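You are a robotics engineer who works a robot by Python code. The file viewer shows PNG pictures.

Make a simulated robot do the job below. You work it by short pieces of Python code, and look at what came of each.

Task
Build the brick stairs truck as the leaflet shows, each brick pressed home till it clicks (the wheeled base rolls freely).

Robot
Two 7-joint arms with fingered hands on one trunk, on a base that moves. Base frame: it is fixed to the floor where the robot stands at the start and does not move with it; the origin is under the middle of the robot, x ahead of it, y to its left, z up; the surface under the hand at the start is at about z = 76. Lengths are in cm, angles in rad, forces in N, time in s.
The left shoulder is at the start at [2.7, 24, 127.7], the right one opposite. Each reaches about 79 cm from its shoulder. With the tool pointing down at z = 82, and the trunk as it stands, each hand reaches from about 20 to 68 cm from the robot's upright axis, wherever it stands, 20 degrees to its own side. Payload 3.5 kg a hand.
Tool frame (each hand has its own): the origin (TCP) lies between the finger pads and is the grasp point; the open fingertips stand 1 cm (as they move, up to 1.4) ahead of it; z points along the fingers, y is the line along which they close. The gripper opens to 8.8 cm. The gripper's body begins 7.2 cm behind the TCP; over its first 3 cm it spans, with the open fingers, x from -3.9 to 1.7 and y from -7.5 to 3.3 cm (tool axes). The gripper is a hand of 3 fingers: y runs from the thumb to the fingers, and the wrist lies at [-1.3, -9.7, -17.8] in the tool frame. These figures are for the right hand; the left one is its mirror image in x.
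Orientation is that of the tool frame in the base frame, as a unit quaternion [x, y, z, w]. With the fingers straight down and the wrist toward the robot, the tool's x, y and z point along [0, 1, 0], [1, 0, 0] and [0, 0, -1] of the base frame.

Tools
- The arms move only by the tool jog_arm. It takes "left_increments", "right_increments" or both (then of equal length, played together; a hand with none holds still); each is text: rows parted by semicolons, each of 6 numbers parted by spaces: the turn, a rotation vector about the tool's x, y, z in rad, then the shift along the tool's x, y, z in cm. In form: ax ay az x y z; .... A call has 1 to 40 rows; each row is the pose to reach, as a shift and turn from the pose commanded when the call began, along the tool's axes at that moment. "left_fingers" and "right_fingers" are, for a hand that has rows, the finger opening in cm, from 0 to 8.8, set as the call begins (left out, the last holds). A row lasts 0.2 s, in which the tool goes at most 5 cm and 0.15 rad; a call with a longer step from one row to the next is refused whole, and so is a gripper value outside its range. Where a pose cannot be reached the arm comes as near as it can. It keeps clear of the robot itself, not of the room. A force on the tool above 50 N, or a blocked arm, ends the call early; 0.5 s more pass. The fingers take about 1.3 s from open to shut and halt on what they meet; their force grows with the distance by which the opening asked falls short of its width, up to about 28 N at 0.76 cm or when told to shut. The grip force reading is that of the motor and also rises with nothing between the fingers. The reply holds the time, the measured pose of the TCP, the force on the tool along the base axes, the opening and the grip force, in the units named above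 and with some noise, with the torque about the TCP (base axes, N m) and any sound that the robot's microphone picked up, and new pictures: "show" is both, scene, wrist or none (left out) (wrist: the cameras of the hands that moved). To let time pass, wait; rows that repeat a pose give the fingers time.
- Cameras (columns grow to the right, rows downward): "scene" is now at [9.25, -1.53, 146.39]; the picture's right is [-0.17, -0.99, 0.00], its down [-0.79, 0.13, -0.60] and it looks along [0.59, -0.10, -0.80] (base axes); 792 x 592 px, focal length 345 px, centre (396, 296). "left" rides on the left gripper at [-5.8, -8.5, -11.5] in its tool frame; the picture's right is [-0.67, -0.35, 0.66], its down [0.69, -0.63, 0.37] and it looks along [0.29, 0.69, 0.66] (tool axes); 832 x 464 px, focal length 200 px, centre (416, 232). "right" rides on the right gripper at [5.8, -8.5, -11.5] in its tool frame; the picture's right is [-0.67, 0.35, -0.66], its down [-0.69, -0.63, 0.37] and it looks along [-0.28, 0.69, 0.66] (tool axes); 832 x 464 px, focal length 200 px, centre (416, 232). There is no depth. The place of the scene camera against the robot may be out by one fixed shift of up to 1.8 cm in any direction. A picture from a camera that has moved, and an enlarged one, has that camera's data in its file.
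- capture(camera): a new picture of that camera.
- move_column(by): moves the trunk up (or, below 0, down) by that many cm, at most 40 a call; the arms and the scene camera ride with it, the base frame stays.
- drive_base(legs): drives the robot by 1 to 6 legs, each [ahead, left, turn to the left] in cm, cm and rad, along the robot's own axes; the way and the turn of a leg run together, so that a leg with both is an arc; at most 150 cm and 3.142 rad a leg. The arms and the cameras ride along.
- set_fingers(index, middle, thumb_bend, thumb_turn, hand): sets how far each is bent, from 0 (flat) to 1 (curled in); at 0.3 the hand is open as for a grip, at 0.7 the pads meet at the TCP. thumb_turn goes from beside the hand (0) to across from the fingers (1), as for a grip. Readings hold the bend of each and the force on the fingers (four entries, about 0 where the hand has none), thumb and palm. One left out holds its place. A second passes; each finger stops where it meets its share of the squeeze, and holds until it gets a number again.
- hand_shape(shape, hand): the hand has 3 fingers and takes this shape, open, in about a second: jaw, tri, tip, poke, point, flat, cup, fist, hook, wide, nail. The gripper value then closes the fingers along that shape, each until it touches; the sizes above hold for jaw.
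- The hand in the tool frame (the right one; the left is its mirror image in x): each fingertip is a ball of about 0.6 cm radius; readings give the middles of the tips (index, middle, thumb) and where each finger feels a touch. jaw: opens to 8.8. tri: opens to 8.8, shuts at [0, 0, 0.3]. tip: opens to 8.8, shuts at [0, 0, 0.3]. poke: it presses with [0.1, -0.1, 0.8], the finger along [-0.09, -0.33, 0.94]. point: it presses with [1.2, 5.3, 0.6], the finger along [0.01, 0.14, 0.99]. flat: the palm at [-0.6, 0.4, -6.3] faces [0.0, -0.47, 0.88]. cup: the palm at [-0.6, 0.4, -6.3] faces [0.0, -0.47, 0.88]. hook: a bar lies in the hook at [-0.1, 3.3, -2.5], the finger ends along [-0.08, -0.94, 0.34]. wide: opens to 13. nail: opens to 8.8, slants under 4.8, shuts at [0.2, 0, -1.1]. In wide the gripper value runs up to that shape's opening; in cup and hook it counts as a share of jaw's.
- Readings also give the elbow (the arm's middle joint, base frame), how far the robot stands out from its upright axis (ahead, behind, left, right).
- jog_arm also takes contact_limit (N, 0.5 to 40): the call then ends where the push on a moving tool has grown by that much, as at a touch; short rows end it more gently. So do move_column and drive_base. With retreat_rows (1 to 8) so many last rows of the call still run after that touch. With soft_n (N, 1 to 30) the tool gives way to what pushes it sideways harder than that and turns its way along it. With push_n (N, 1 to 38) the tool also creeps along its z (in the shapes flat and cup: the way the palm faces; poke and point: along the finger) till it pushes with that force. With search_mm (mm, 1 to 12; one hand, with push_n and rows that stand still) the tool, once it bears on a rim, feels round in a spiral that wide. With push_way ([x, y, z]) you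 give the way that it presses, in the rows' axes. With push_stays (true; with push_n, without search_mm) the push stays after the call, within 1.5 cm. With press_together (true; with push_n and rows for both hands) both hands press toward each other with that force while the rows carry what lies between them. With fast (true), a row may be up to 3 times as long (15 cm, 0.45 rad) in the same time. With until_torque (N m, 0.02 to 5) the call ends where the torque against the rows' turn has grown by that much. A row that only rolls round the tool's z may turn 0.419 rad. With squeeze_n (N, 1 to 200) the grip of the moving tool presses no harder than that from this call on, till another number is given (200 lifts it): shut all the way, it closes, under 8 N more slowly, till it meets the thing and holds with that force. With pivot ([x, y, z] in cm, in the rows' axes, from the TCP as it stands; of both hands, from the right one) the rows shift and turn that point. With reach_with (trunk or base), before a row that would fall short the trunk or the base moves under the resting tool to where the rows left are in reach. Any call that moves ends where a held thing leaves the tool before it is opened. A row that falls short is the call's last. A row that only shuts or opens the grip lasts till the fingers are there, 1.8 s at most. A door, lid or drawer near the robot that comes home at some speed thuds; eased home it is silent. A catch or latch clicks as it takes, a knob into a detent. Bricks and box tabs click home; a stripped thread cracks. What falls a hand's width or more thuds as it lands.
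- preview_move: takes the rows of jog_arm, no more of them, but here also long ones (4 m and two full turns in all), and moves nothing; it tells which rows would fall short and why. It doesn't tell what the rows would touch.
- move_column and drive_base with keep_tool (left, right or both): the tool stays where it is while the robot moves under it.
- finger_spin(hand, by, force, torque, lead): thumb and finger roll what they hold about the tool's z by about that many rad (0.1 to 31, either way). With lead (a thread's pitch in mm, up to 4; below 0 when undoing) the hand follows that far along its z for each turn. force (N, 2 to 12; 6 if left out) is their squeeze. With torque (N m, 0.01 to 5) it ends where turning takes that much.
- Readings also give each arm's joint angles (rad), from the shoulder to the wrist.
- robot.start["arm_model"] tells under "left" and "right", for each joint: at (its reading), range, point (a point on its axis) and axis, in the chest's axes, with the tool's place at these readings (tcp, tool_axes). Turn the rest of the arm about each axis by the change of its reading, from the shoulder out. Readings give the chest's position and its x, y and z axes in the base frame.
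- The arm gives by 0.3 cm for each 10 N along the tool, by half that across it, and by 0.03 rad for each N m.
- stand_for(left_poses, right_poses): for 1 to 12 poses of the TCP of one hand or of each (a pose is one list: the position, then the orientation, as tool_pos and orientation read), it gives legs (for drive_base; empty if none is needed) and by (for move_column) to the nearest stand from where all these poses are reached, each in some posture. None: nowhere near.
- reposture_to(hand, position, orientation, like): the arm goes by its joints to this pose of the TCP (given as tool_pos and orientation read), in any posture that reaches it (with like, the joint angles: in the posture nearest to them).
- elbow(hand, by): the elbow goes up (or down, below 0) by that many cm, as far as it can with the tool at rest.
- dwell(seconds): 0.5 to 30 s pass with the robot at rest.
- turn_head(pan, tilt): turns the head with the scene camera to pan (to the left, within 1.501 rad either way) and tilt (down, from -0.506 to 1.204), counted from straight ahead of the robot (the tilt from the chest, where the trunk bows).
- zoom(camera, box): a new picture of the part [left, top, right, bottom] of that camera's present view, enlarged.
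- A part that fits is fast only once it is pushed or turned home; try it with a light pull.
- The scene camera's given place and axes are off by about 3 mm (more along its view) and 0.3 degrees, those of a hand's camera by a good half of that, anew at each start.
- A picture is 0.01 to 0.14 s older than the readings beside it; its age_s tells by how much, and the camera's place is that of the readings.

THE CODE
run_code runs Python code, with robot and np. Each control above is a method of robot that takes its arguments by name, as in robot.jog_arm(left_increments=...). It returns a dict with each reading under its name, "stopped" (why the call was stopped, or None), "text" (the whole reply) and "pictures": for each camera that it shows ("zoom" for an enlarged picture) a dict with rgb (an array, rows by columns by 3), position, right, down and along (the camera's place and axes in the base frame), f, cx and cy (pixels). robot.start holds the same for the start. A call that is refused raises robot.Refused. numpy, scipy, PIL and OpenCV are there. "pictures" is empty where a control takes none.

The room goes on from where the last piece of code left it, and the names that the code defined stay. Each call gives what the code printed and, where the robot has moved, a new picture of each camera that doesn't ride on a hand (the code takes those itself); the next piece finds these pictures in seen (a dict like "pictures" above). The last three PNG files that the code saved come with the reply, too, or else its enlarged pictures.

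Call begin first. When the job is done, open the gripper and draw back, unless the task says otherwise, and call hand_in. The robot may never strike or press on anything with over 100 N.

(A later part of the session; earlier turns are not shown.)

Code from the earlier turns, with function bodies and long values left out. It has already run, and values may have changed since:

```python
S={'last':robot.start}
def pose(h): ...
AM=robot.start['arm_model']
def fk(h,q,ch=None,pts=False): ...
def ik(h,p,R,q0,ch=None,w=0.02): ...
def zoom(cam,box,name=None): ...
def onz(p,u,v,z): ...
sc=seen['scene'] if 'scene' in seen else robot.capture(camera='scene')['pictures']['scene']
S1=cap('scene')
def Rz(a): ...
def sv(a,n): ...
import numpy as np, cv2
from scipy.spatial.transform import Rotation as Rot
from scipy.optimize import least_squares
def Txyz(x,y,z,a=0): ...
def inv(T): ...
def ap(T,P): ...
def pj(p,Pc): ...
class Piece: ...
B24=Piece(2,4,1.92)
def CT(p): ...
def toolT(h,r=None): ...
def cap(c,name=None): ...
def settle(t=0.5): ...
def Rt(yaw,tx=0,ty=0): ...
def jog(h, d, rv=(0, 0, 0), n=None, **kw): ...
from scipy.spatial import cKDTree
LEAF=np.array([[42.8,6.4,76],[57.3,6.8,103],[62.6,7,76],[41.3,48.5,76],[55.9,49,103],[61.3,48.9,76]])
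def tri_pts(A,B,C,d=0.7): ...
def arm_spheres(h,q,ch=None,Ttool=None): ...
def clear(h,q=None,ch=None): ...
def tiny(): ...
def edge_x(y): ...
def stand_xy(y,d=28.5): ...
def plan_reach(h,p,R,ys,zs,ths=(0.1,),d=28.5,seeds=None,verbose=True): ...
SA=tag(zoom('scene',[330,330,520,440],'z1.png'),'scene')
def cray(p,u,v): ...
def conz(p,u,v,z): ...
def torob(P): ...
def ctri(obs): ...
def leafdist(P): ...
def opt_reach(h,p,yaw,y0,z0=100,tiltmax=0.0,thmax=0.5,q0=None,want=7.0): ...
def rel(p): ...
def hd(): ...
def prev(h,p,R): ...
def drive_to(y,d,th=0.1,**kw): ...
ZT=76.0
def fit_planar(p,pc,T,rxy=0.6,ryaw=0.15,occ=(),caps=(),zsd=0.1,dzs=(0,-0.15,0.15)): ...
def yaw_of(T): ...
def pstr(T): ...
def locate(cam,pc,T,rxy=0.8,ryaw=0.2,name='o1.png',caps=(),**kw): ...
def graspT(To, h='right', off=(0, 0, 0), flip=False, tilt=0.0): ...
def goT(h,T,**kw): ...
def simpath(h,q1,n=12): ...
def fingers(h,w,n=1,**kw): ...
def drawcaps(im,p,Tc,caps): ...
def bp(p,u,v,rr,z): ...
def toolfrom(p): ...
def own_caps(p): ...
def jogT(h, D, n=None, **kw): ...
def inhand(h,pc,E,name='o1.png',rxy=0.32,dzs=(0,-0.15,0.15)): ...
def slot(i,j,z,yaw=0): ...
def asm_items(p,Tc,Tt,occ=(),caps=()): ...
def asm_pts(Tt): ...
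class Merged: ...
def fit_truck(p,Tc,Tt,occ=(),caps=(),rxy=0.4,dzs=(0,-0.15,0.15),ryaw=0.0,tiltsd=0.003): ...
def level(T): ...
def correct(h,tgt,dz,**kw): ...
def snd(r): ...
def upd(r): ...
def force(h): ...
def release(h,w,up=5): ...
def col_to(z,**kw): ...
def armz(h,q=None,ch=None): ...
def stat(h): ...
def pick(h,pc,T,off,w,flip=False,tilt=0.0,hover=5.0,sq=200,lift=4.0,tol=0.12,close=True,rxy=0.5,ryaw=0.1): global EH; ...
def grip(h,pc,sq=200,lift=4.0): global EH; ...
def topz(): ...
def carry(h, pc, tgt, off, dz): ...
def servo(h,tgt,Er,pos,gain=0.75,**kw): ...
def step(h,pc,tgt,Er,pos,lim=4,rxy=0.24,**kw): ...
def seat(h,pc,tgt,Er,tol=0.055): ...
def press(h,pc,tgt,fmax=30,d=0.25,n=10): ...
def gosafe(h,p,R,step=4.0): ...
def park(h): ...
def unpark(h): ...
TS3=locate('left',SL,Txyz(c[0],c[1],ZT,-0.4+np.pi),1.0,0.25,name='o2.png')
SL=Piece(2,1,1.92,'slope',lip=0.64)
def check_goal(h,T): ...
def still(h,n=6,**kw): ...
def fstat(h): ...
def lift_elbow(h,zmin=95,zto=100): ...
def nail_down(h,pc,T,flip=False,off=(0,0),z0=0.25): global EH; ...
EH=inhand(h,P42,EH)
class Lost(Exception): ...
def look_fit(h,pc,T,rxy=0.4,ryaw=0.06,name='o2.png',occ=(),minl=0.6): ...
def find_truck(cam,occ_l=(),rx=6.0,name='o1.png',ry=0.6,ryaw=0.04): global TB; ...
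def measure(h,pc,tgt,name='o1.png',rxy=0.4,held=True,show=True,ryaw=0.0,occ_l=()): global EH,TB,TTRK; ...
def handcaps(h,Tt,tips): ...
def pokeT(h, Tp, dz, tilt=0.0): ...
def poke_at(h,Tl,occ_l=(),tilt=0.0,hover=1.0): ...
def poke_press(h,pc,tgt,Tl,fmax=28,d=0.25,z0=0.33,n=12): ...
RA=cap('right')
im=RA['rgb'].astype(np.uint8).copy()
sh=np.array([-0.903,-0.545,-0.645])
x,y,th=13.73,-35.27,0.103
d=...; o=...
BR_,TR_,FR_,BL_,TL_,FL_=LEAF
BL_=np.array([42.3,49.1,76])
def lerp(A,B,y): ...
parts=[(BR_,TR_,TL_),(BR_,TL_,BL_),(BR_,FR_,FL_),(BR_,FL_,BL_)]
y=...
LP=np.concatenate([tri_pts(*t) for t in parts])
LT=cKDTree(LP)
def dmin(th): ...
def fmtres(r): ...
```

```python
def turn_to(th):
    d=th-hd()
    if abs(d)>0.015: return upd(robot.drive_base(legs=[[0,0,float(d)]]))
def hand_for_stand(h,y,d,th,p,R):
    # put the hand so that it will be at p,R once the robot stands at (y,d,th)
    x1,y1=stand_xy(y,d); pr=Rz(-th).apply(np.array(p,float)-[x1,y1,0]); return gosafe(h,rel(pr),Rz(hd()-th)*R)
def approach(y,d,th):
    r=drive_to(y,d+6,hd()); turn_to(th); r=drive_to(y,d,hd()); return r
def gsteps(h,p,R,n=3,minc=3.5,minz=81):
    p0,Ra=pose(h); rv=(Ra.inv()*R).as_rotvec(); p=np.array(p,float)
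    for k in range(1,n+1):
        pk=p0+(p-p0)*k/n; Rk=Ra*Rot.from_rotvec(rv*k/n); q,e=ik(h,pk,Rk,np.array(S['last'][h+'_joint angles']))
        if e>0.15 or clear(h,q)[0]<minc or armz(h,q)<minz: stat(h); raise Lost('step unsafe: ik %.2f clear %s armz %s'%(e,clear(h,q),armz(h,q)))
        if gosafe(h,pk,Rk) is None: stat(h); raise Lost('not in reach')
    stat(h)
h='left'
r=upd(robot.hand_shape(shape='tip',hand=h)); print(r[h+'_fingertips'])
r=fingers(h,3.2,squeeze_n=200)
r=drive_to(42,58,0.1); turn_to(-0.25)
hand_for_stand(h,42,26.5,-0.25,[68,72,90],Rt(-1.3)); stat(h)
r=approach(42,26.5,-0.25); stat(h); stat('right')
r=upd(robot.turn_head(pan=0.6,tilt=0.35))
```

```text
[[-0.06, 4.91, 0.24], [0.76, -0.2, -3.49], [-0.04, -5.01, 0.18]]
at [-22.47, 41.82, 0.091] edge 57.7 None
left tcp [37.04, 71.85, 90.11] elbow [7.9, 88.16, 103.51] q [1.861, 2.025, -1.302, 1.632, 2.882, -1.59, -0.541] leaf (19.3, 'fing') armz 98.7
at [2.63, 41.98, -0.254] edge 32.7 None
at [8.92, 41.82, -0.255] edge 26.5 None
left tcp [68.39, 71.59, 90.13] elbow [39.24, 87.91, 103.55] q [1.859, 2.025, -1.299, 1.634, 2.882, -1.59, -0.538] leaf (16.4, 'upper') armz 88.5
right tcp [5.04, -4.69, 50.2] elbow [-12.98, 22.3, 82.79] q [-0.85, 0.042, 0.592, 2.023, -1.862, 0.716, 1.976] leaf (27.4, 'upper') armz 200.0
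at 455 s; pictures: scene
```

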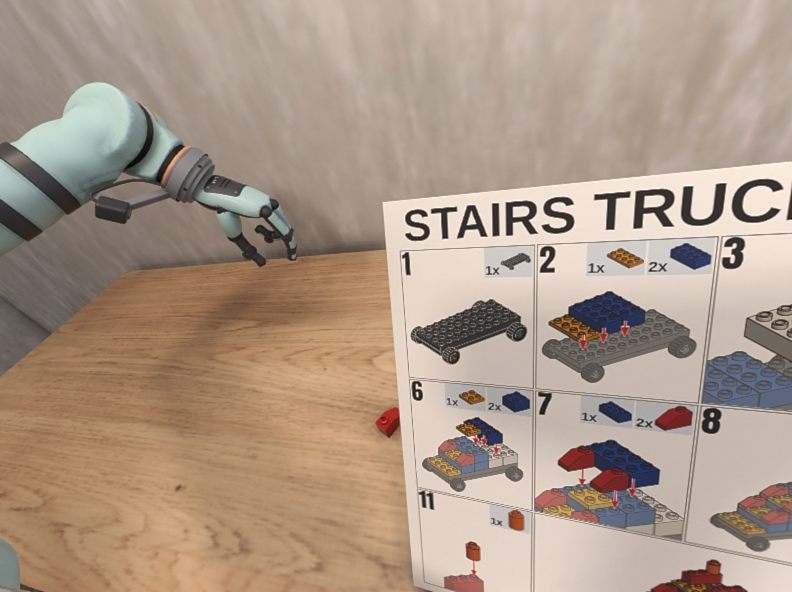

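```python
def wall_x(y): return 95.3-(y+4)*0.09
def clear(h,q=None,ch=None):
    q=S['last'][h+'_joint angles'] if q is None else q
    sp=arm_spheres(h,q,ch); P=np.array([s[0] for s in sp]); rr=np.array([s[1] for s in sp]); d=LT.query(P)[0]-rr; k=d.argmin()
    w=wall_x(P[:,1])+1.0-P[:,0]-rr; j=w.argmin()
    return (round(float(d[k]),1),sp[k][2]) if d[k]<w[j] else (round(float(w[j]),1),'wall-'+sp[j][2])
gsteps(h,[75,63,86],Rt(-1.6),2); settle()
TS1=locate(h,SL,Txyz(78.7,54.1,ZT,-0.4),0.9,0.3,name='o1.png')
TS2=locate(h,SL,Txyz(78.8,48.2,ZT,-0.6),0.9,0.3,name='o2.png')
for T in (TS1,TS2):
    for tl in (0,0.25,-0.25): print(tl,end=' '); check_goal(h,graspT(T,h,(0.4,0,1.4),True,tl))
```

```text
NOT MOVED left hand would fall short: row 2 (row 2: joint 5 at its end (1 is at the shoulder); short by 0.7 cm and 0.017 rad; another posture of the arm reaches the last pose; with reach_with the robot looks for a place from which the rows are in reach)
left tcp [68.55, 71.51, 90.16] elbow [39.24, 87.91, 103.55] q [1.859, 2.023, -1.299, 1.632, 2.882, -1.59, -0.538] leaf (16.0, 'wall-wrist') armz 88.5
Traceback (most recent call last):
  File "code84", line 8, in <module>
    gsteps(h,[75,63,86],Rt(-1.6),2); settle()
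    ~~~~~~^^^^^^^^^^^^^^^^^^^^^^^^^
  File "code83", line 15, in gsteps
    if gosafe(h,pk,Rk) is None: stat(h); raise Lost('not in reach')
                                         ^^^^^^^^^^^^^^^^^^^^^^^^^^
Lost: not in reach
at 455 s; pictures: scene
```

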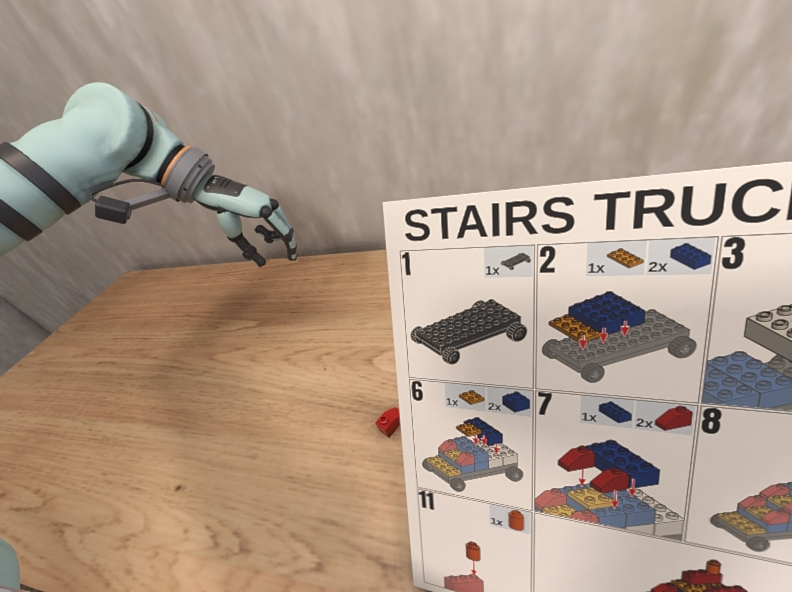

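```python
gsteps(h,[73,66,86],Rt(-1.2,0,0.2),2)
r=upd(robot.elbow(hand=h,by=-4)); stat(h); settle()
TS1=locate(h,SL,Txyz(78.7,54.1,ZT,-0.4),0.9,0.3,name='o1.png')
TS2=locate(h,SL,Txyz(78.8,48.2,ZT,-0.6),0.9,0.3,name='o2.png')
for T in (TS1,TS2):
    for tl in (0,0.25,0.4): print(tl,end=' '); check_goal(h,graspT(T,h,(0.4,0,1.4),True,tl))
```

```text
left tcp [73.07, 65.87, 85.9] elbow [41.28, 87.2, 103.38] q [1.798, 1.95, -1.3, 1.82, 2.461, -1.108, -0.504] leaf (14.3, 'wall-fing') armz 88.3
left tcp [73.12, 65.87, 85.88] elbow [41.3, 87.21, 103.51] q [1.796, 1.948, -1.3, 1.817, 2.463, -1.107, -0.508] leaf (14.3, 'wall-fing') armz 88.3
left [79.09 54.02 75.81 yaw -0.600] inl 0.89 s 0.65
left [78.97 48.17 75.93 yaw -0.905] inl 0.68 s 0.64
0 goal: ik err 0.00 (-0.4, 'wall-fore') armz 85.6 [ 1.67  1.09 -1.01  0.92  2.84 -2.13 -0.91] every row is in reach
0.25 goal: ik err 0.00 (3.1, 'wall-fore') armz 85.5 [ 1.68  1.3  -1.2   1.21  2.81 -1.65 -1.29] every row is in reach
0.4 goal: ik err 0.00 (5.1, 'wall-fore') armz 85.0 [ 1.6   1.38 -1.14  1.34  2.75 -1.45 -1.45] every row is in reach
0 goal: ik err 0.00 (-1.5, 'wall-fore') armz 85.5 [ 1.72  0.78 -0.72  0.65  2.84 -2.65 -0.76] every row is in reach
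0.25 goal: ik err 0.00 (0.9, 'wall-fore') armz 85.6 [ 1.72  1.05 -1.09  0.99  2.84 -1.98 -1.3 ] every row is in reach
0.4 goal: ik err 0.00 (2.3, 'wall-fore') armz 85.1 [ 1.69  1.15 -1.14  1.13  2.84 -1.75 -1.5 ] every row is in reach
at 458 s; pictures: scene, o1.png, o2.png
```

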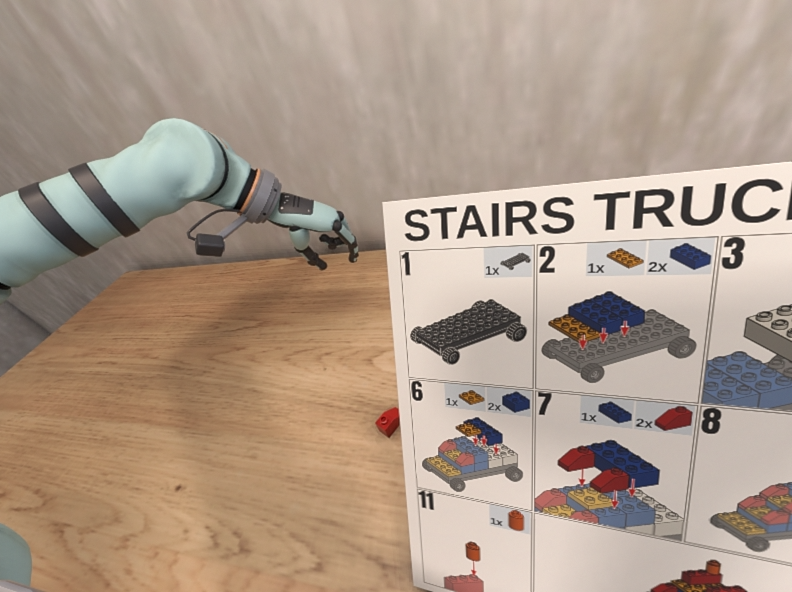

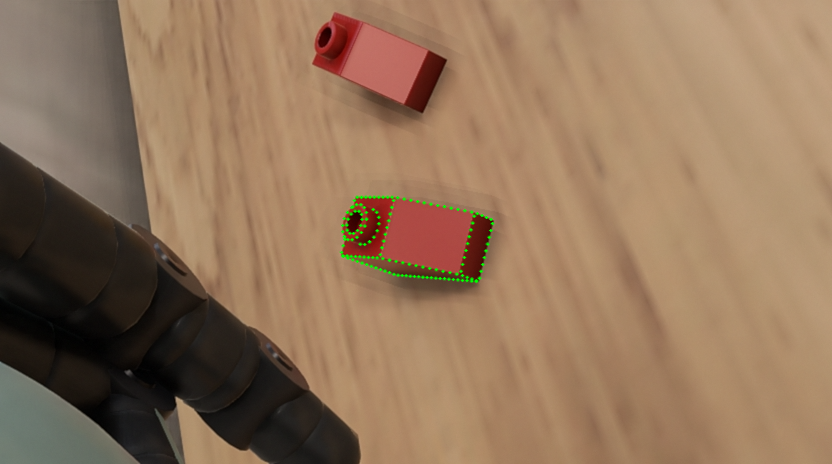

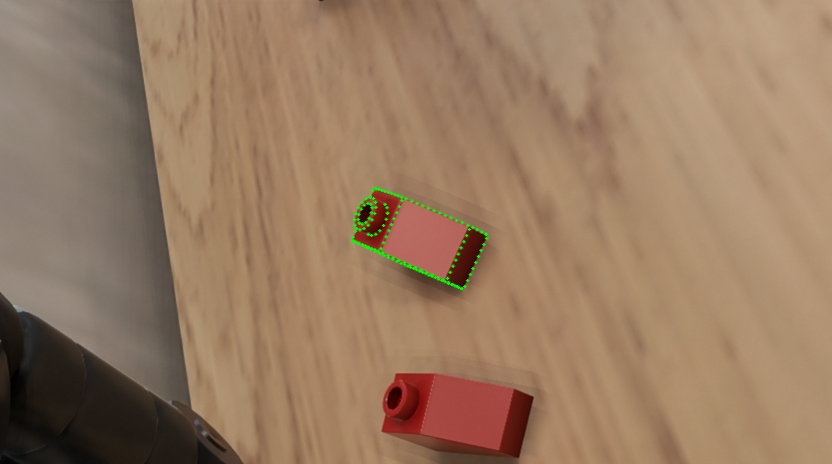

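```python
def best_q(h,T,q0=None,ch=None,want=8.0):
    rgm=np.array(AM[h]['range']); q0=np.array(S['last'][h+'_joint angles'] if q0 is None else q0); p=T[:3,3]; R=Rot.from_matrix(T[:3,:3])
    def f(q):
        a,b=fk(h,q,ch); return np.r_[5*(a-p),150*(b*R.inv()).as_rotvec(),max(0,want-clear_raw(h,q,ch)),max(0,86-armz_raw(h,q,ch)),0.3*(q-q0)]
    s=least_squares(f,np.clip(q0,rgm[:,0]+0.11,rgm[:,1]-0.11),bounds=(rgm[:,0]+0.1,rgm[:,1]-0.1),max_nfev=40); q=s.x
    return q,'err %.2f %s armz %.1f q %s el %s'%(np.linalg.norm(s.fun[:6])/5,clear(h,q,ch),armz(h,q,ch),np.round(q,2),np.round(fk(h,q,ch,pts=True)[2][3]))
def clear_raw(h,q,ch=None):
    sp=arm_spheres(h,q,ch); P=np.array([s[0] for s in sp]); rr=np.array([s[1] for s in sp]); return min((LT.query(P)[0]-rr).min(),(wall_x(P[:,1])+1.0-P[:,0]-rr).min())
def armz_raw(h,q,ch=None):
    return min([s[0][2]-s[1] for s in arm_spheres(h,q,ch) if s[2] in('upper','fore','wrist') and s[0][0]+s[1]>edge_x(s[0][1])-2]+[200])
for nm,T in (('S1',TS1),('S2',TS2)):
    for fl,mis,tl in ((False,0,0),(False,0,-0.3),(False,-0.3,0),(True,0,0.55),(True,0.3,0.4)):
        print(nm,fl,mis,tl,best_q(h,graspT(T@Txyz(0.4,0,0,mis),h,(0,0,1.4),fl,tl))[1])
tiny()
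```

```text
S1 False 0 0 err 0.04 (7.0, 'wall-fing') armz 85.6 q [ 2.29  1.1  -2.    1.6   1.97 -1.81  2.73] el [ 57.  68. 105.]
S1 False 0 -0.3 err 0.45 (5.7, 'fore') armz 84.8 q [ 2.57  1.09 -2.43  1.82  1.68 -1.29  2.9 ] el [ 55.  68. 111.]
S1 False -0.3 0 err 0.08 (6.1, 'wall-fing') armz 85.6 q [ 2.13  1.23 -1.75  1.73  1.74 -1.78  2.48] el [ 57.  73. 103.]
S1 True 0 0.55 err 0.10 (6.5, 'wall-fore') armz 84.4 q [ 1.5   1.42 -1.05  1.42  2.71 -1.28 -1.6 ] el [53. 80. 95.]
S1 True 0.3 0.4 err 0.04 (7.8, 'wall-fore') armz 85.1 q [ 1.61  1.46 -1.19  1.5   2.55 -1.12 -1.23] el [53. 80. 96.]
S2 False 0 0 err 0.03 (6.7, 'wall-fing') armz 85.7 q [ 2.04  1.07 -1.59  1.64  1.79 -1.95  2.59] el [ 59.  68. 100.]
S2 False 0 -0.3 err 0.11 (6.3, 'fore') armz 84.8 q [ 1.98  1.23 -1.56  1.85  1.51 -1.68  2.71] el [ 57.  73. 100.]
S2 False -0.3 0 err 0.07 (6.2, 'wall-fing') armz 85.7 q [ 2.05  1.17 -1.61  1.74  1.62 -1.69  2.24] el [ 58.  71. 101.]
S2 True 0 0.55 err 0.23 (3.5, 'wall-fore') armz 84.5 q [ 1.57  1.19 -0.99  1.22  2.76 -1.62 -1.62] el [57. 75. 92.]
S2 True 0.3 0.4 err 0.14 (5.3, 'wall-fore') armz 85.2 q [ 1.65  1.25 -1.13  1.33  2.64 -1.39 -1.34] el [56. 76. 94.]
at 458 s; pictures: none.png
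```

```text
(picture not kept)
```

```python
gsteps(h,[77,62,86],Rt(-0.3),3)
gsteps(h,[79,58,85],Rt(0.6),3)
Tg=graspT(TS1,h,(0.4,0,6.4)); gsteps(h,Tg[:3,3],Rot.from_matrix(Tg[:3,:3]),2)
if check_goal(h,graspT(TS1,h,(0.4,0,1.4))):
    TS1=pick(h,SL,TS1,(0.4,0,1.4),3.0,sq=12,rxy=0.5,ryaw=0.1)
```

```text
left tcp [76.95, 61.91, 86.14] elbow [46.11, 84.9, 102.31] q [1.824, 1.773, -1.225, 1.878, 1.848, -1.241, 0.944] leaf (7.5, 'wall-fing') armz 88.3
left tcp [79.0, 57.89, 85.11] elbow [53.59, 77.32, 102.62] q [2.046, 1.417, -1.429, 1.784, 1.84, -1.981, 2.316] leaf (6.0, 'wall-fing') armz 89.0
left tcp [79.57, 53.68, 82.34] elbow [57.25, 70.71, 103.16] q [2.138, 1.168, -1.609, 1.588, 2.059, -2.19, 2.822] leaf (7.0, 'wall-fing') armz 89.2
goal: ik err 0.00 (7.0, 'wall-fing') armz 85.6 [ 2.03  1.15 -1.61  1.61  1.93 -2.09  2.83] every row is in reach
left tcp [79.46, 53.76, 82.15] elbow [57.23, 70.8, 103.35] q [2.135, 1.176, -1.611, 1.604, 2.047, -2.185, 2.829] leaf (7.1, 'wall-fing') armz 89.2
left [78.59 54.18 75.92 yaw -0.612] inl 0.92 in tool [ 0.7   -0.208  6.216]
left [78.78 54.17 75.90 yaw -0.595] inl 0.93 in tool [0.462 0.015 3.619]
left [78.64 54.12 76.01 yaw -0.597] inl 0.92 in tool [0.494 0.247 1.304]
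left [78.61 54.06 76.00 yaw -0.597] inl 0.89 in tool [ 0.362 -0.063  1.476]
left tcp [79.08, 54.0, 77.35] elbow [57.98, 70.92, 100.91] q [2.042, 1.164, -1.618, 1.634, 1.946, -2.094, 2.845] leaf (7.4, 'wall-fing') armz 86.0
F [0.24, 0.27, -0.08]
grip 0.75 [11.8, 0.0, 0.1, 0.0, 11.8, 0.0] [[-0.09, 0.88, 0.4], [0.65, -0.34, -4.84], [0.05, -1.45, 0.19]] [0.2, 0.02, 0.21]
[11.3, 0.1, 0.0, 0.0, 11.2, 0.1]
in hand [ 0.019  0.006 -0.047] [ 0.319 -0.257  1.439] inl 0.99 [0.036 0.067 0.082 0.012 0.009 0.013]
at 475 s; pictures: scene, o2.png, o1.png
```

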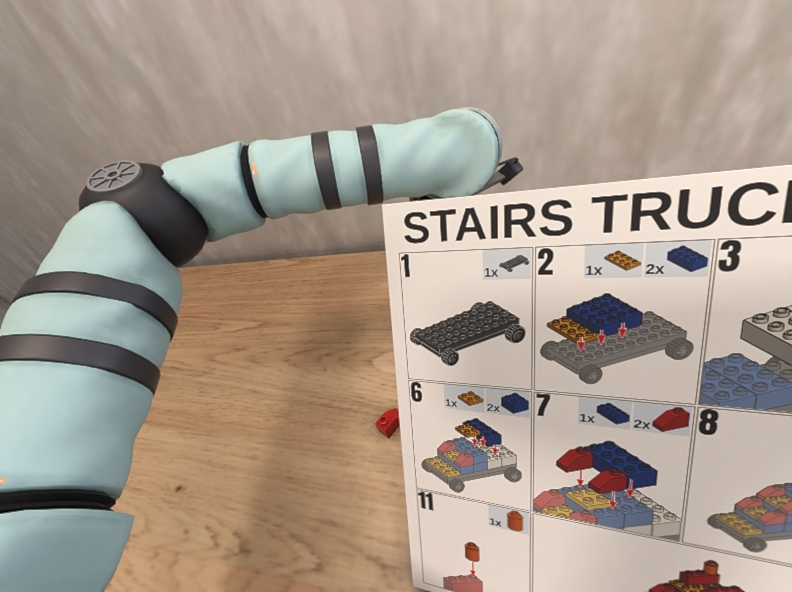

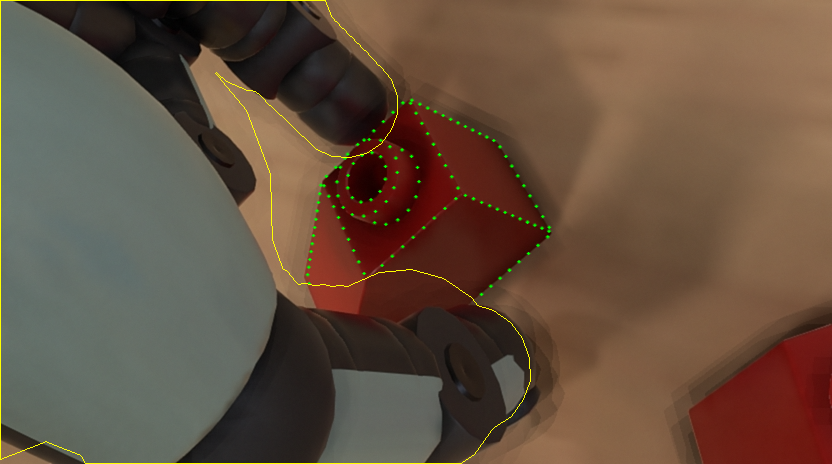

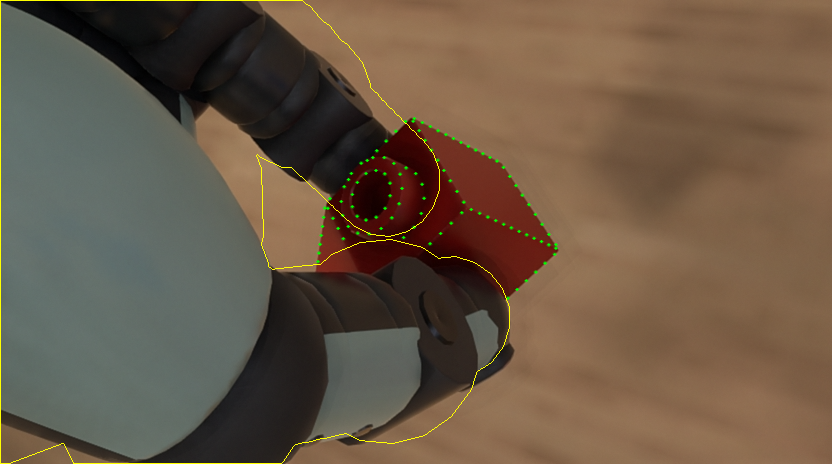

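```python
def leave_left():
    gsteps('left',[78,60,86],Rt(0.3),2); gsteps('left',[70,72,88],Rt(-0.3),2)
    drive_to(42,62,hd()); turn_to(0.1)
def put_down(h,pc,x,y,yaw,w,up=6):
    T=Txyz(x,y,ZT,yaw)
    goT(h,T@Txyz(0,0,5)@inv(EH)); goT(h,T@Txyz(0,0,0.7)@inv(EH)); stat(h)
    r=jog(h,[0,0,-1.4],n=7,contact_limit=2.0); F=force(h); print('down',r['stopped'] is not None,F,(toolT(h)@EH)[:3,3])
    if F[2]>3.5: jog(h,[0,0,0.08])
    T=level(toolT(h)@EH); T[2,3]=ZT
    fingers(h,w); settle(); jog(h,[0,0,2],contact_limit=3); jog(h,[0,0,up-2]); settle()
    return look_fit(h,pc,T,0.5,0.15)[0]
def to_staging(x,y,R):
    drive_to(-58,62); hand_for_stand('left',-58,40,0.1,[x,y,88],R); lift_elbow('left',97,102); drive_to(-58,40); stat('left')
leave_left(); print(S['last']['left_finger forces'])
to_staging(52,-27,Rt(0))
r=upd(robot.turn_head(pan=0.5,tilt=0.35))
STG={}
STG['s1']=put_down(h,SL,51.5,-27,-1.57,3.0)
```

```text
left tcp [77.9, 59.81, 85.92] elbow [50.49, 81.03, 102.32] q [1.962, 1.58, -1.325, 1.888, 1.74, -1.735, 1.887] leaf (6.3, 'wall-fing') armz 88.8
left tcp [70.19, 72.23, 88.05] elbow [35.3, 88.76, 103.56] q [1.923, 2.157, -1.368, 1.997, 2.053, -1.164, 0.616] leaf (13.2, 'wall-fing') armz 88.6
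at [-26.71, 41.71, -0.254] edge 61.9 None
[11.2, 0.0, 0.1, 0.0, 11.1, 0.0]
at [-15.66, -59.16, 0.11] edge 60.8 None
at [5.2, -58.17, 0.106] edge 39.9 None
left tcp [52.35, -26.82, 87.83] elbow [22.95, -4.62, 103.33] q [1.902, 1.841, -1.093, 2.386, 1.892, -1.459, 1.433] leaf (25.2, 'fore') armz 96.3
left tcp [51.61, -27.14, 77.9] elbow [23.33, -3.98, 101.89] q [1.634, 1.834, -1.206, 2.505, 1.4, -1.171, 1.494] leaf (23.4, 'fore') armz 86.3
down True [0.21 0.16 1.08] [ 51.534 -26.95   75.864]
left [51.46 -26.83 75.83 yaw -1.652] inl 0.93 in tool [ 0.465 -0.129  7.64 ]
at 503 s; pictures: scene, o2.png
```

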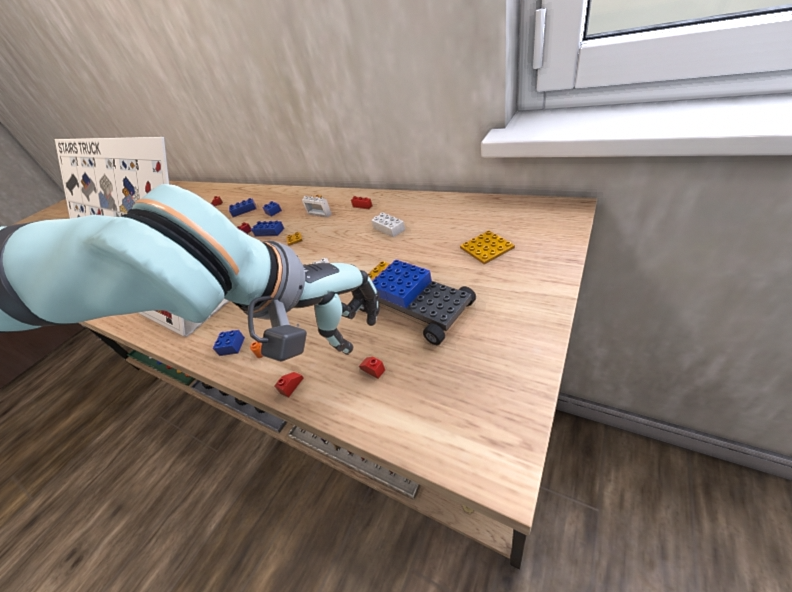

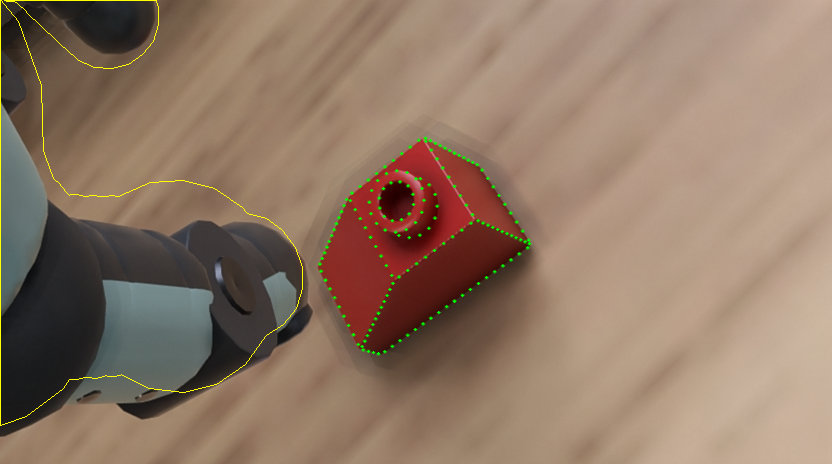

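```python
def to_left(y=42,th=-0.25,d=26.5):
    h='left'; jog(h,[0,0,88-pose(h)[0][2]]); drive_to(S['last']['robot x, y, heading'][1],66)
    drive_to(y,66); turn_to(th); hand_for_stand(h,y,d,th,[70,72,88],Rt(-0.3)); stat(h); approach(y,d,th); stat(h)
to_left()
gsteps(h,[78,60,86],Rt(0.3),2)
Tg=graspT(TS2,h,(0.4,0,6.4)); gsteps(h,Tg[:3,3],Rot.from_matrix(Tg[:3,:3]),3)
if check_goal(h,graspT(TS2,h,(0.4,0,1.4))):
    TS2=pick(h,SL,TS2,(0.4,0,1.4),3.0,sq=12,rxy=0.7,ryaw=0.1)
```

```text
at [-20.9, -57.62, 0.093] edge 65.8 None
at [-31.23, 40.83, 0.107] edge 66.5 None
left tcp [29.59, 71.43, 87.91] elbow [-6.03, 87.4, 104.64] q [1.77, 2.166, -1.243, 2.0, 2.068, -1.115, 0.597] leaf (23.2, 'fing') armz 200.0
at [3.33, 41.78, -0.243] edge 32.0 None
at [9.2, 42.25, -0.242] edge 26.2 None
left tcp [70.06, 72.82, 88.13] elbow [34.86, 88.9, 104.71] q [1.77, 2.164, -1.239, 2.0, 2.07, -1.122, 0.602] leaf (13.2, 'wall-fing') armz 88.4
left tcp [77.73, 59.88, 86.14] elbow [51.38, 81.73, 101.09] q [1.829, 1.541, -1.138, 1.899, 1.752, -1.824, 1.911] leaf (6.6, 'wall-fing') armz 88.5
left tcp [79.26, 47.53, 82.24] elbow [58.56, 68.9, 100.72] q [2.037, 1.061, -1.41, 1.616, 1.913, -2.166, 2.618] leaf (5.8, 'fore') armz 88.9
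goal: ik err 0.00 (6.7, 'wall-fing') armz 85.7 [ 1.93  1.05 -1.42  1.64  1.78 -2.08  2.63] every row is in reach
left tcp [79.3, 47.95, 82.27] elbow [58.66, 69.26, 100.92] q [2.035, 1.077, -1.412, 1.637, 1.904, -2.164, 2.621] leaf (5.8, 'fore') armz 88.9
left [78.69 48.11 75.97 yaw -0.913] inl 0.94 in tool [ 0.469 -0.317  6.401]
left [78.69 48.08 75.94 yaw -0.902] inl 0.93 in tool [0.365 0.039 3.619]
left [78.71 48.10 75.91 yaw -0.898] inl 0.95 in tool [0.603 0.039 1.41 ]
left [78.67 48.13 75.99 yaw -0.898] inl 0.92 in tool [ 0.325 -0.094  1.306]
left tcp [78.83, 47.95, 77.38] elbow [58.98, 69.18, 98.76] q [1.944, 1.052, -1.433, 1.656, 1.799, -2.089, 2.649] leaf (7.0, 'wall-fing') armz 85.8
F [0.13, -0.1, 0.27]
grip 1.49 [9.7, 0.1, 0.1, 0.0, 9.8, 0.0] [[-0.05, 1.24, 0.36], [0.73, -0.23, -4.69], [-0.08, -1.08, 0.19]] [0.17, -0.31, -0.4]
[9.7, 0.1, 0.0, 0.0, 9.8, 0.0]
in hand [0.028 0.004 0.007] [0.373 0.106 1.269] inl 0.94 [0.037 0.072 0.079 0.013 0.008 0.013]
at 532 s; pictures: scene, o2.png, o1.png
```

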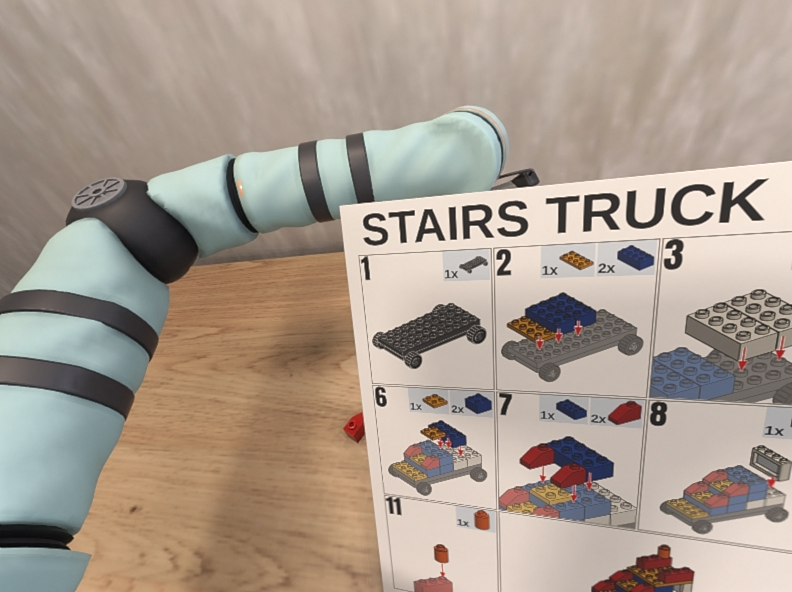

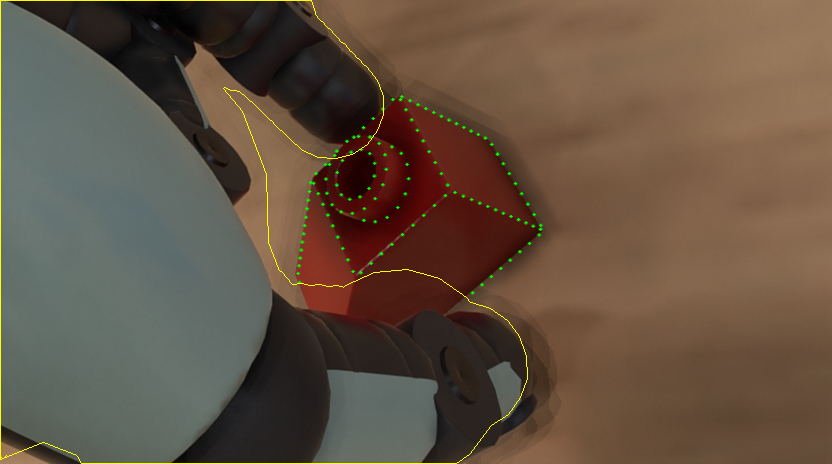

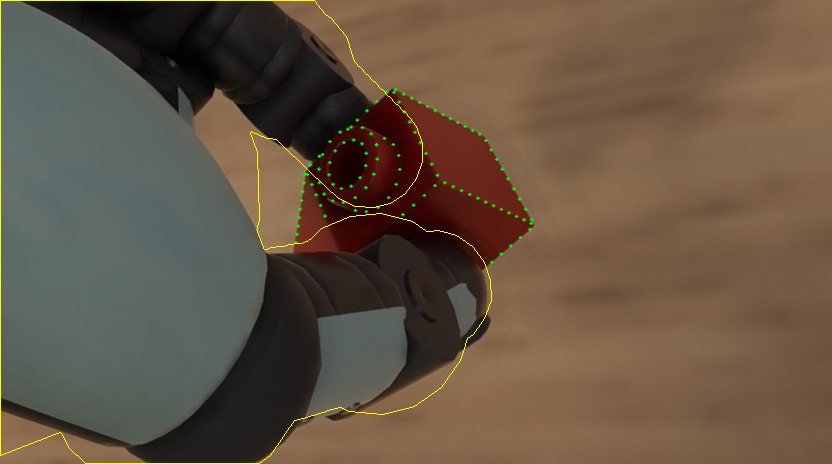

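```python
def to_staging(x,y,R,d=44,yy=-58):
    drive_to(yy,66); hand_for_stand('left',yy,d,0.1,[x,y,88],R); lift_elbow('left',97,102); drive_to(yy,d); stat('left')
jog(h,[0,0,2]); leave_left(); print(S['last']['left_finger forces'])
to_staging(52,-33,Rt(0))
STG['s2']=put_down(h,SL,52,-33.5,-1.57,3.0)
jog(h,[0,0,3]); r=upd(robot.hand_shape(shape='jaw',hand=h)); r=fingers(h,7.8,squeeze_n=200)
to_left(y=44,th=-0.28)
gsteps(h,[77,54,87],Rt(-0.6),3); settle()
TB78=locate(h,B24,Txyz(78.3,34.5,ZT,-0.6-np.pi/2),1.0,0.2,name='o1.png')
for tl in (0,-0.2): print(best_q(h,graspT(TB78,h,(0.1,0,1.35),False,tl))[1])
```

```text
left tcp [78.29, 60.02, 86.09] elbow [51.56, 81.22, 100.97] q [1.857, 1.532, -1.178, 1.869, 1.752, -1.812, 1.899] leaf (6.0, 'wall-fing') armz 88.6
left tcp [70.02, 71.91, 88.06] elbow [35.27, 88.46, 104.96] q [1.696, 2.157, -1.173, 2.019, 2.059, -1.101, 0.623] leaf (13.4, 'wall-fing') armz 88.2
at [-27.63, 42.03, -0.241] edge 62.8 None
[9.8, 0.0, 0.0, 0.0, 9.8, 0.0]
at [-18.19, -60.16, 0.138] edge 63.4 None
at [0.88, -57.89, 0.102] edge 44.2 None
left tcp [51.73, -33.22, 87.81] elbow [27.62, -7.21, 101.89] q [1.888, 1.517, -1.028, 2.274, 1.861, -1.679, 1.672] leaf (22.9, 'upper') armz 96.4
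left tcp [51.91, -33.96, 77.96] elbow [28.79, -7.04, 97.44] q [1.644, 1.45, -1.108, 2.367, 1.456, -1.555, 1.796] leaf (20.0, 'upper') armz 86.4
down True [-0.13 -0.1   0.63] [ 52.057 -33.579  75.944]
left [52.14 -33.67 75.96 yaw -1.589] inl 0.90 in tool [ 0.485 -0.063  7.394]
at [-21.54, -57.99, 0.097] edge 66.5 None
at [-31.98, 48.25, 0.102] edge 66.5 None
left tcp [28.59, 76.93, 88.03] elbow [-6.07, 94.26, 105.74] q [1.665, 2.197, -1.141, 2.054, 2.063, -1.093, 0.654] leaf (28.5, 'fing') armz 200.0
at [3.69, 44.37, -0.265] edge 31.4 None
at [8.42, 43.85, -0.275] edge 26.8 None
left tcp [69.26, 71.83, 88.04] elbow [35.34, 89.68, 105.69] q [1.665, 2.197, -1.14, 2.054, 2.061, -1.094, 0.658] leaf (14.1, 'wall-fing') armz 88.1
left tcp [76.75, 54.21, 86.95] elbow [51.13, 82.71, 100.19] q [1.763, 1.567, -1.049, 1.815, 1.92, -1.321, 0.789] leaf (9.1, 'wall-fing') armz 88.3
left [78.23 34.50 76.09 yaw -2.201] inl 0.94 s 0.64
err 0.04 (7.1, 'fore') armz 85.8 q [ 1.95  0.99 -1.42  1.56  1.55 -1.14  1.1 ] el [60. 67. 98.]
err 0.03 (8.2, 'cam') armz 85.3 q [ 1.76  1.01 -1.17  1.52  1.64 -1.12  0.99] el [60. 69. 94.]
at 581 s; pictures: scene, o2.png, o1.png
```

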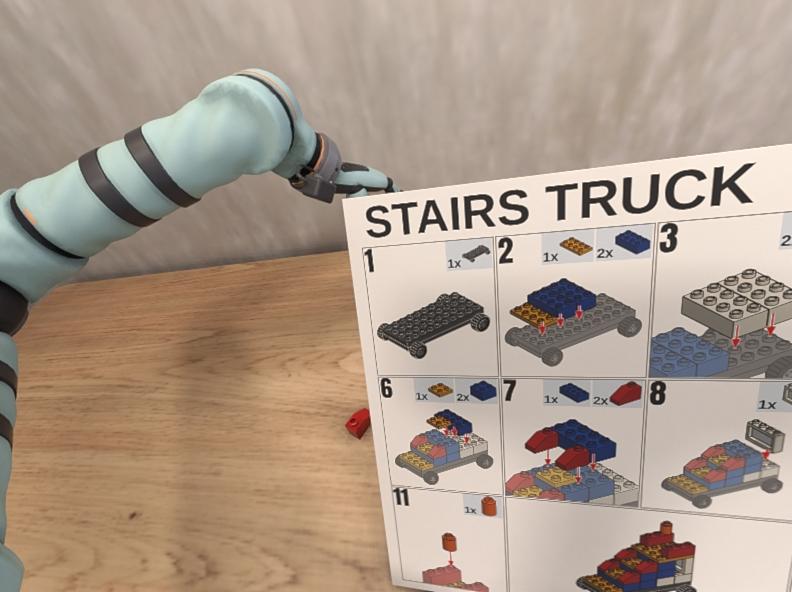

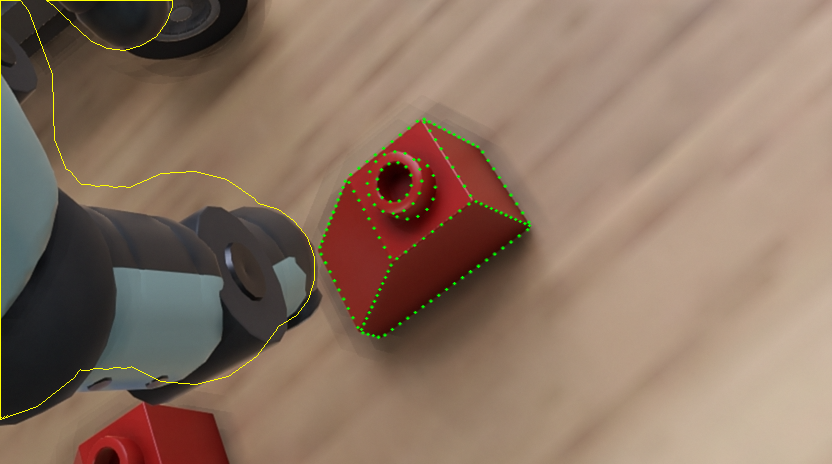

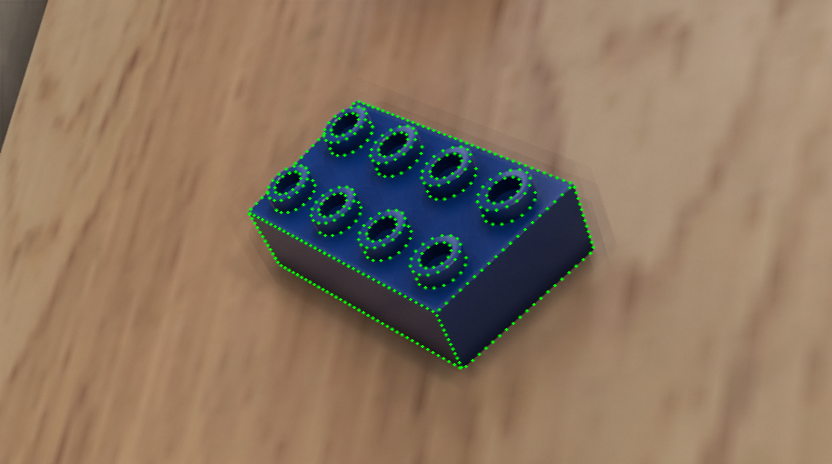

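```python
gsteps(h,[80,46,83],Rt(-0.63),2)
Tg=graspT(TB78,h,(0.1,0,5.35)); gsteps(h,Tg[:3,3],Rot.from_matrix(Tg[:3,:3]),4)
if check_goal(h,graspT(TB78,h,(0.1,0,1.35))):
    TB78=pick(h,B24,TB78,(0.1,0,1.35),7.8,sq=20,hover=4)
```

```text
left tcp [79.95, 46.13, 82.75] elbow [56.46, 76.4, 97.56] q [1.765, 1.292, -1.093, 1.665, 1.74, -1.293, 0.864] leaf (6.7, 'wall-fing') armz 88.4
left tcp [78.21, 34.28, 81.44] elbow [59.83, 67.43, 96.63] q [1.869, 0.97, -1.164, 1.545, 1.6, -1.381, 1.101] leaf (6.5, 'fore') armz 88.6
goal: ik err 0.00 (7.0, 'fore') armz 85.8 [ 1.79  0.96 -1.18  1.56  1.51 -1.3   1.1 ] every row is in reach
left tcp [78.26, 34.47, 81.44] elbow [59.95, 67.65, 96.17] q [1.864, 0.979, -1.159, 1.55, 1.607, -1.374, 1.096] leaf (6.6, 'fore') armz 88.6
left [78.22 34.51 75.94 yaw -2.198] inl 0.93 in tool [ 0.062 -0.135  5.523]
left [78.23 34.57 75.94 yaw -2.198] inl 0.89 in tool [0.079 0.081 3.74 ]
left [78.37 34.50 75.85 yaw -2.198] inl 0.87 in tool [0.18  0.127 1.371]
left [78.16 34.45 75.77 yaw -2.198] inl 0.89 in tool [ 0.054 -0.059  1.281]
left tcp [78.17, 34.39, 77.27] elbow [59.67, 67.92, 94.35] q [1.791, 0.962, -1.178, 1.567, 1.504, -1.312, 1.11] leaf (6.9, 'fore') armz 86.0
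F [-0.01, 0.54, -0.04]
grip 6.16 [9.0, 9.2, 0.1, 0.0, 18.2, 0.1] [[-0.53, 3.73, 0.5], [0.96, 3.55, 0.28], [0.0, -3.42, 0.25]] [0.36, 0.05, 0.71]
[7.1, 10.3, 0.0, 0.0, 17.6, 0.0]
in hand [-0.005  0.007 -0.014] [0.081 0.161 1.292] inl 0.86 [0.017 0.039 0.039 0.006 0.005 0.003]
at 594 s; pictures: scene, o2.png, o1.png
```

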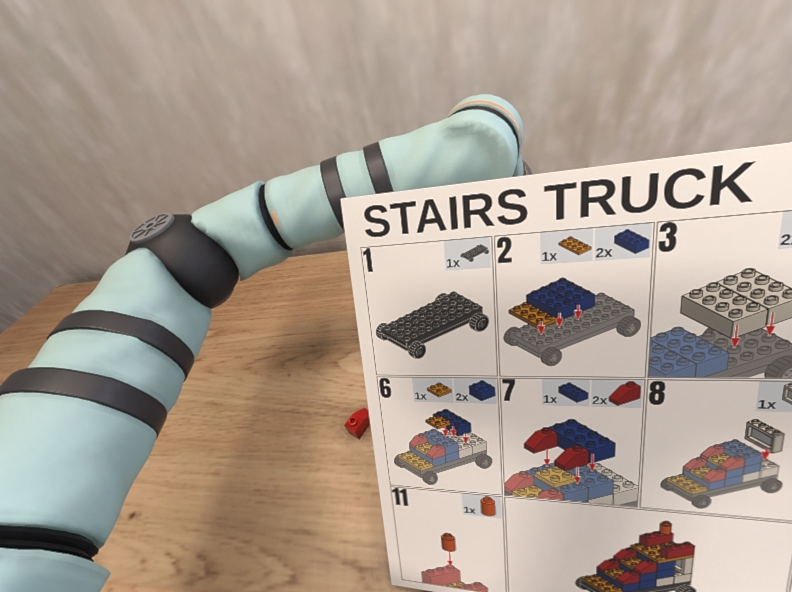

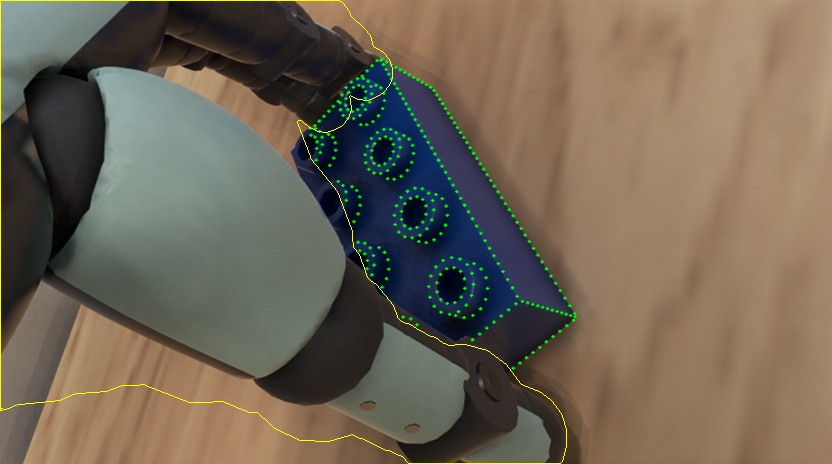

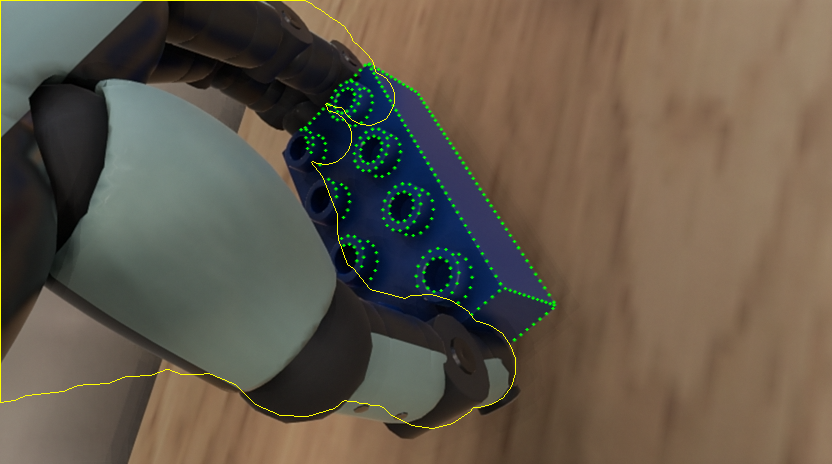

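```python
gsteps(h,[80,46,83],Rt(-0.63),3); gsteps(h,[76,58,86],Rt(-0.5),2); gsteps(h,[70,72,88],Rt(-0.3),2)
drive_to(44,62,hd()); turn_to(0.1); print(S['last']['left_finger forces'])
to_staging(53,-41,Rt(0),yy=-64)
STG['b']=put_down(h,B24,53,-41,-1.57,7.8)
jog(h,[0,0,3]); r=upd(robot.hand_shape(shape='tip',hand=h)); r=fingers(h,3.0,squeeze_n=200)
jog(h,[0,0,88-pose(h)[0][2]]); drive_to(-64,66); drive_to(36,66)
hand_for_stand(h,36,38,0.1,[58,68,88],Rt(-0.6)); stat(h); drive_to(36,38); stat(h)
print(best_q(h,graspT(TS3,h,(0.4,0,1.4)))[1])
```

```text
left tcp [80.12, 46.1, 83.29] elbow [56.77, 76.36, 97.27] q [1.768, 1.281, -1.075, 1.642, 1.759, -1.314, 0.843] leaf (6.5, 'wall-fing') armz 88.3
left tcp [75.84, 57.84, 86.26] elbow [48.67, 85.02, 100.84] q [1.681, 1.684, -1.009, 1.894, 1.883, -1.285, 0.867] leaf (9.2, 'wall-fing') armz 88.1
left tcp [69.9, 71.69, 88.14] elbow [35.74, 89.54, 105.64] q [1.655, 2.178, -1.134, 2.04, 2.046, -1.094, 0.674] leaf (13.5, 'wall-fing') armz 88.2
at [-28.14, 43.88, -0.284] edge 63.2 None
[6.8, 10.5, 0.1, 0.0, 17.2, 0.1]
at [-19.99, -61.13, 0.108] edge 65.3 None
at [1.59, -64.46, 0.098] edge 44.1 None
left tcp [53.27, -41.17, 87.97] elbow [30.53, -14.43, 101.5] q [1.89, 1.442, -0.998, 2.26, 1.883, -1.766, 1.754] leaf (24.7, 'upper') armz 96.5
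left tcp [52.97, -40.95, 78.2] elbow [30.57, -13.42, 96.82] q [1.623, 1.422, -1.052, 2.349, 1.513, -1.587, 1.768] leaf (22.7, 'upper') armz 86.9
down True [-0.02  0.15  0.66] [ 53.344 -40.813  75.928]
left [52.92 -40.81 75.97 yaw -1.571] inl 0.87 in tool [ 0.455 -0.161  7.327]
at [-19.75, -63.7, 0.106] edge 65.3 None
at [-30.0, 37.25, 0.101] edge 65.7 None
left tcp [29.97, 69.47, 87.91] elbow [-1.88, 88.48, 97.48] q [1.595, 1.463, -0.771, 1.719, 2.129, -1.431, 0.398] leaf (20.3, 'fing') armz 200.0
at [-2.43, 36.19, 0.1] edge 38.3 None
left tcp [57.19, 68.57, 87.96] elbow [25.16, 87.64, 97.59] q [1.595, 1.461, -0.773, 1.721, 2.124, -1.431, 0.401] leaf (17.4, 'fing') armz 91.1
err 0.31 (0.4, 'fing') armz 85.8 q [ 1.68  0.97 -1.    1.39  2.66 -1.84 -0.7 ] el [36. 78. 92.]
at 637 s; pictures: scene, o2.png
```

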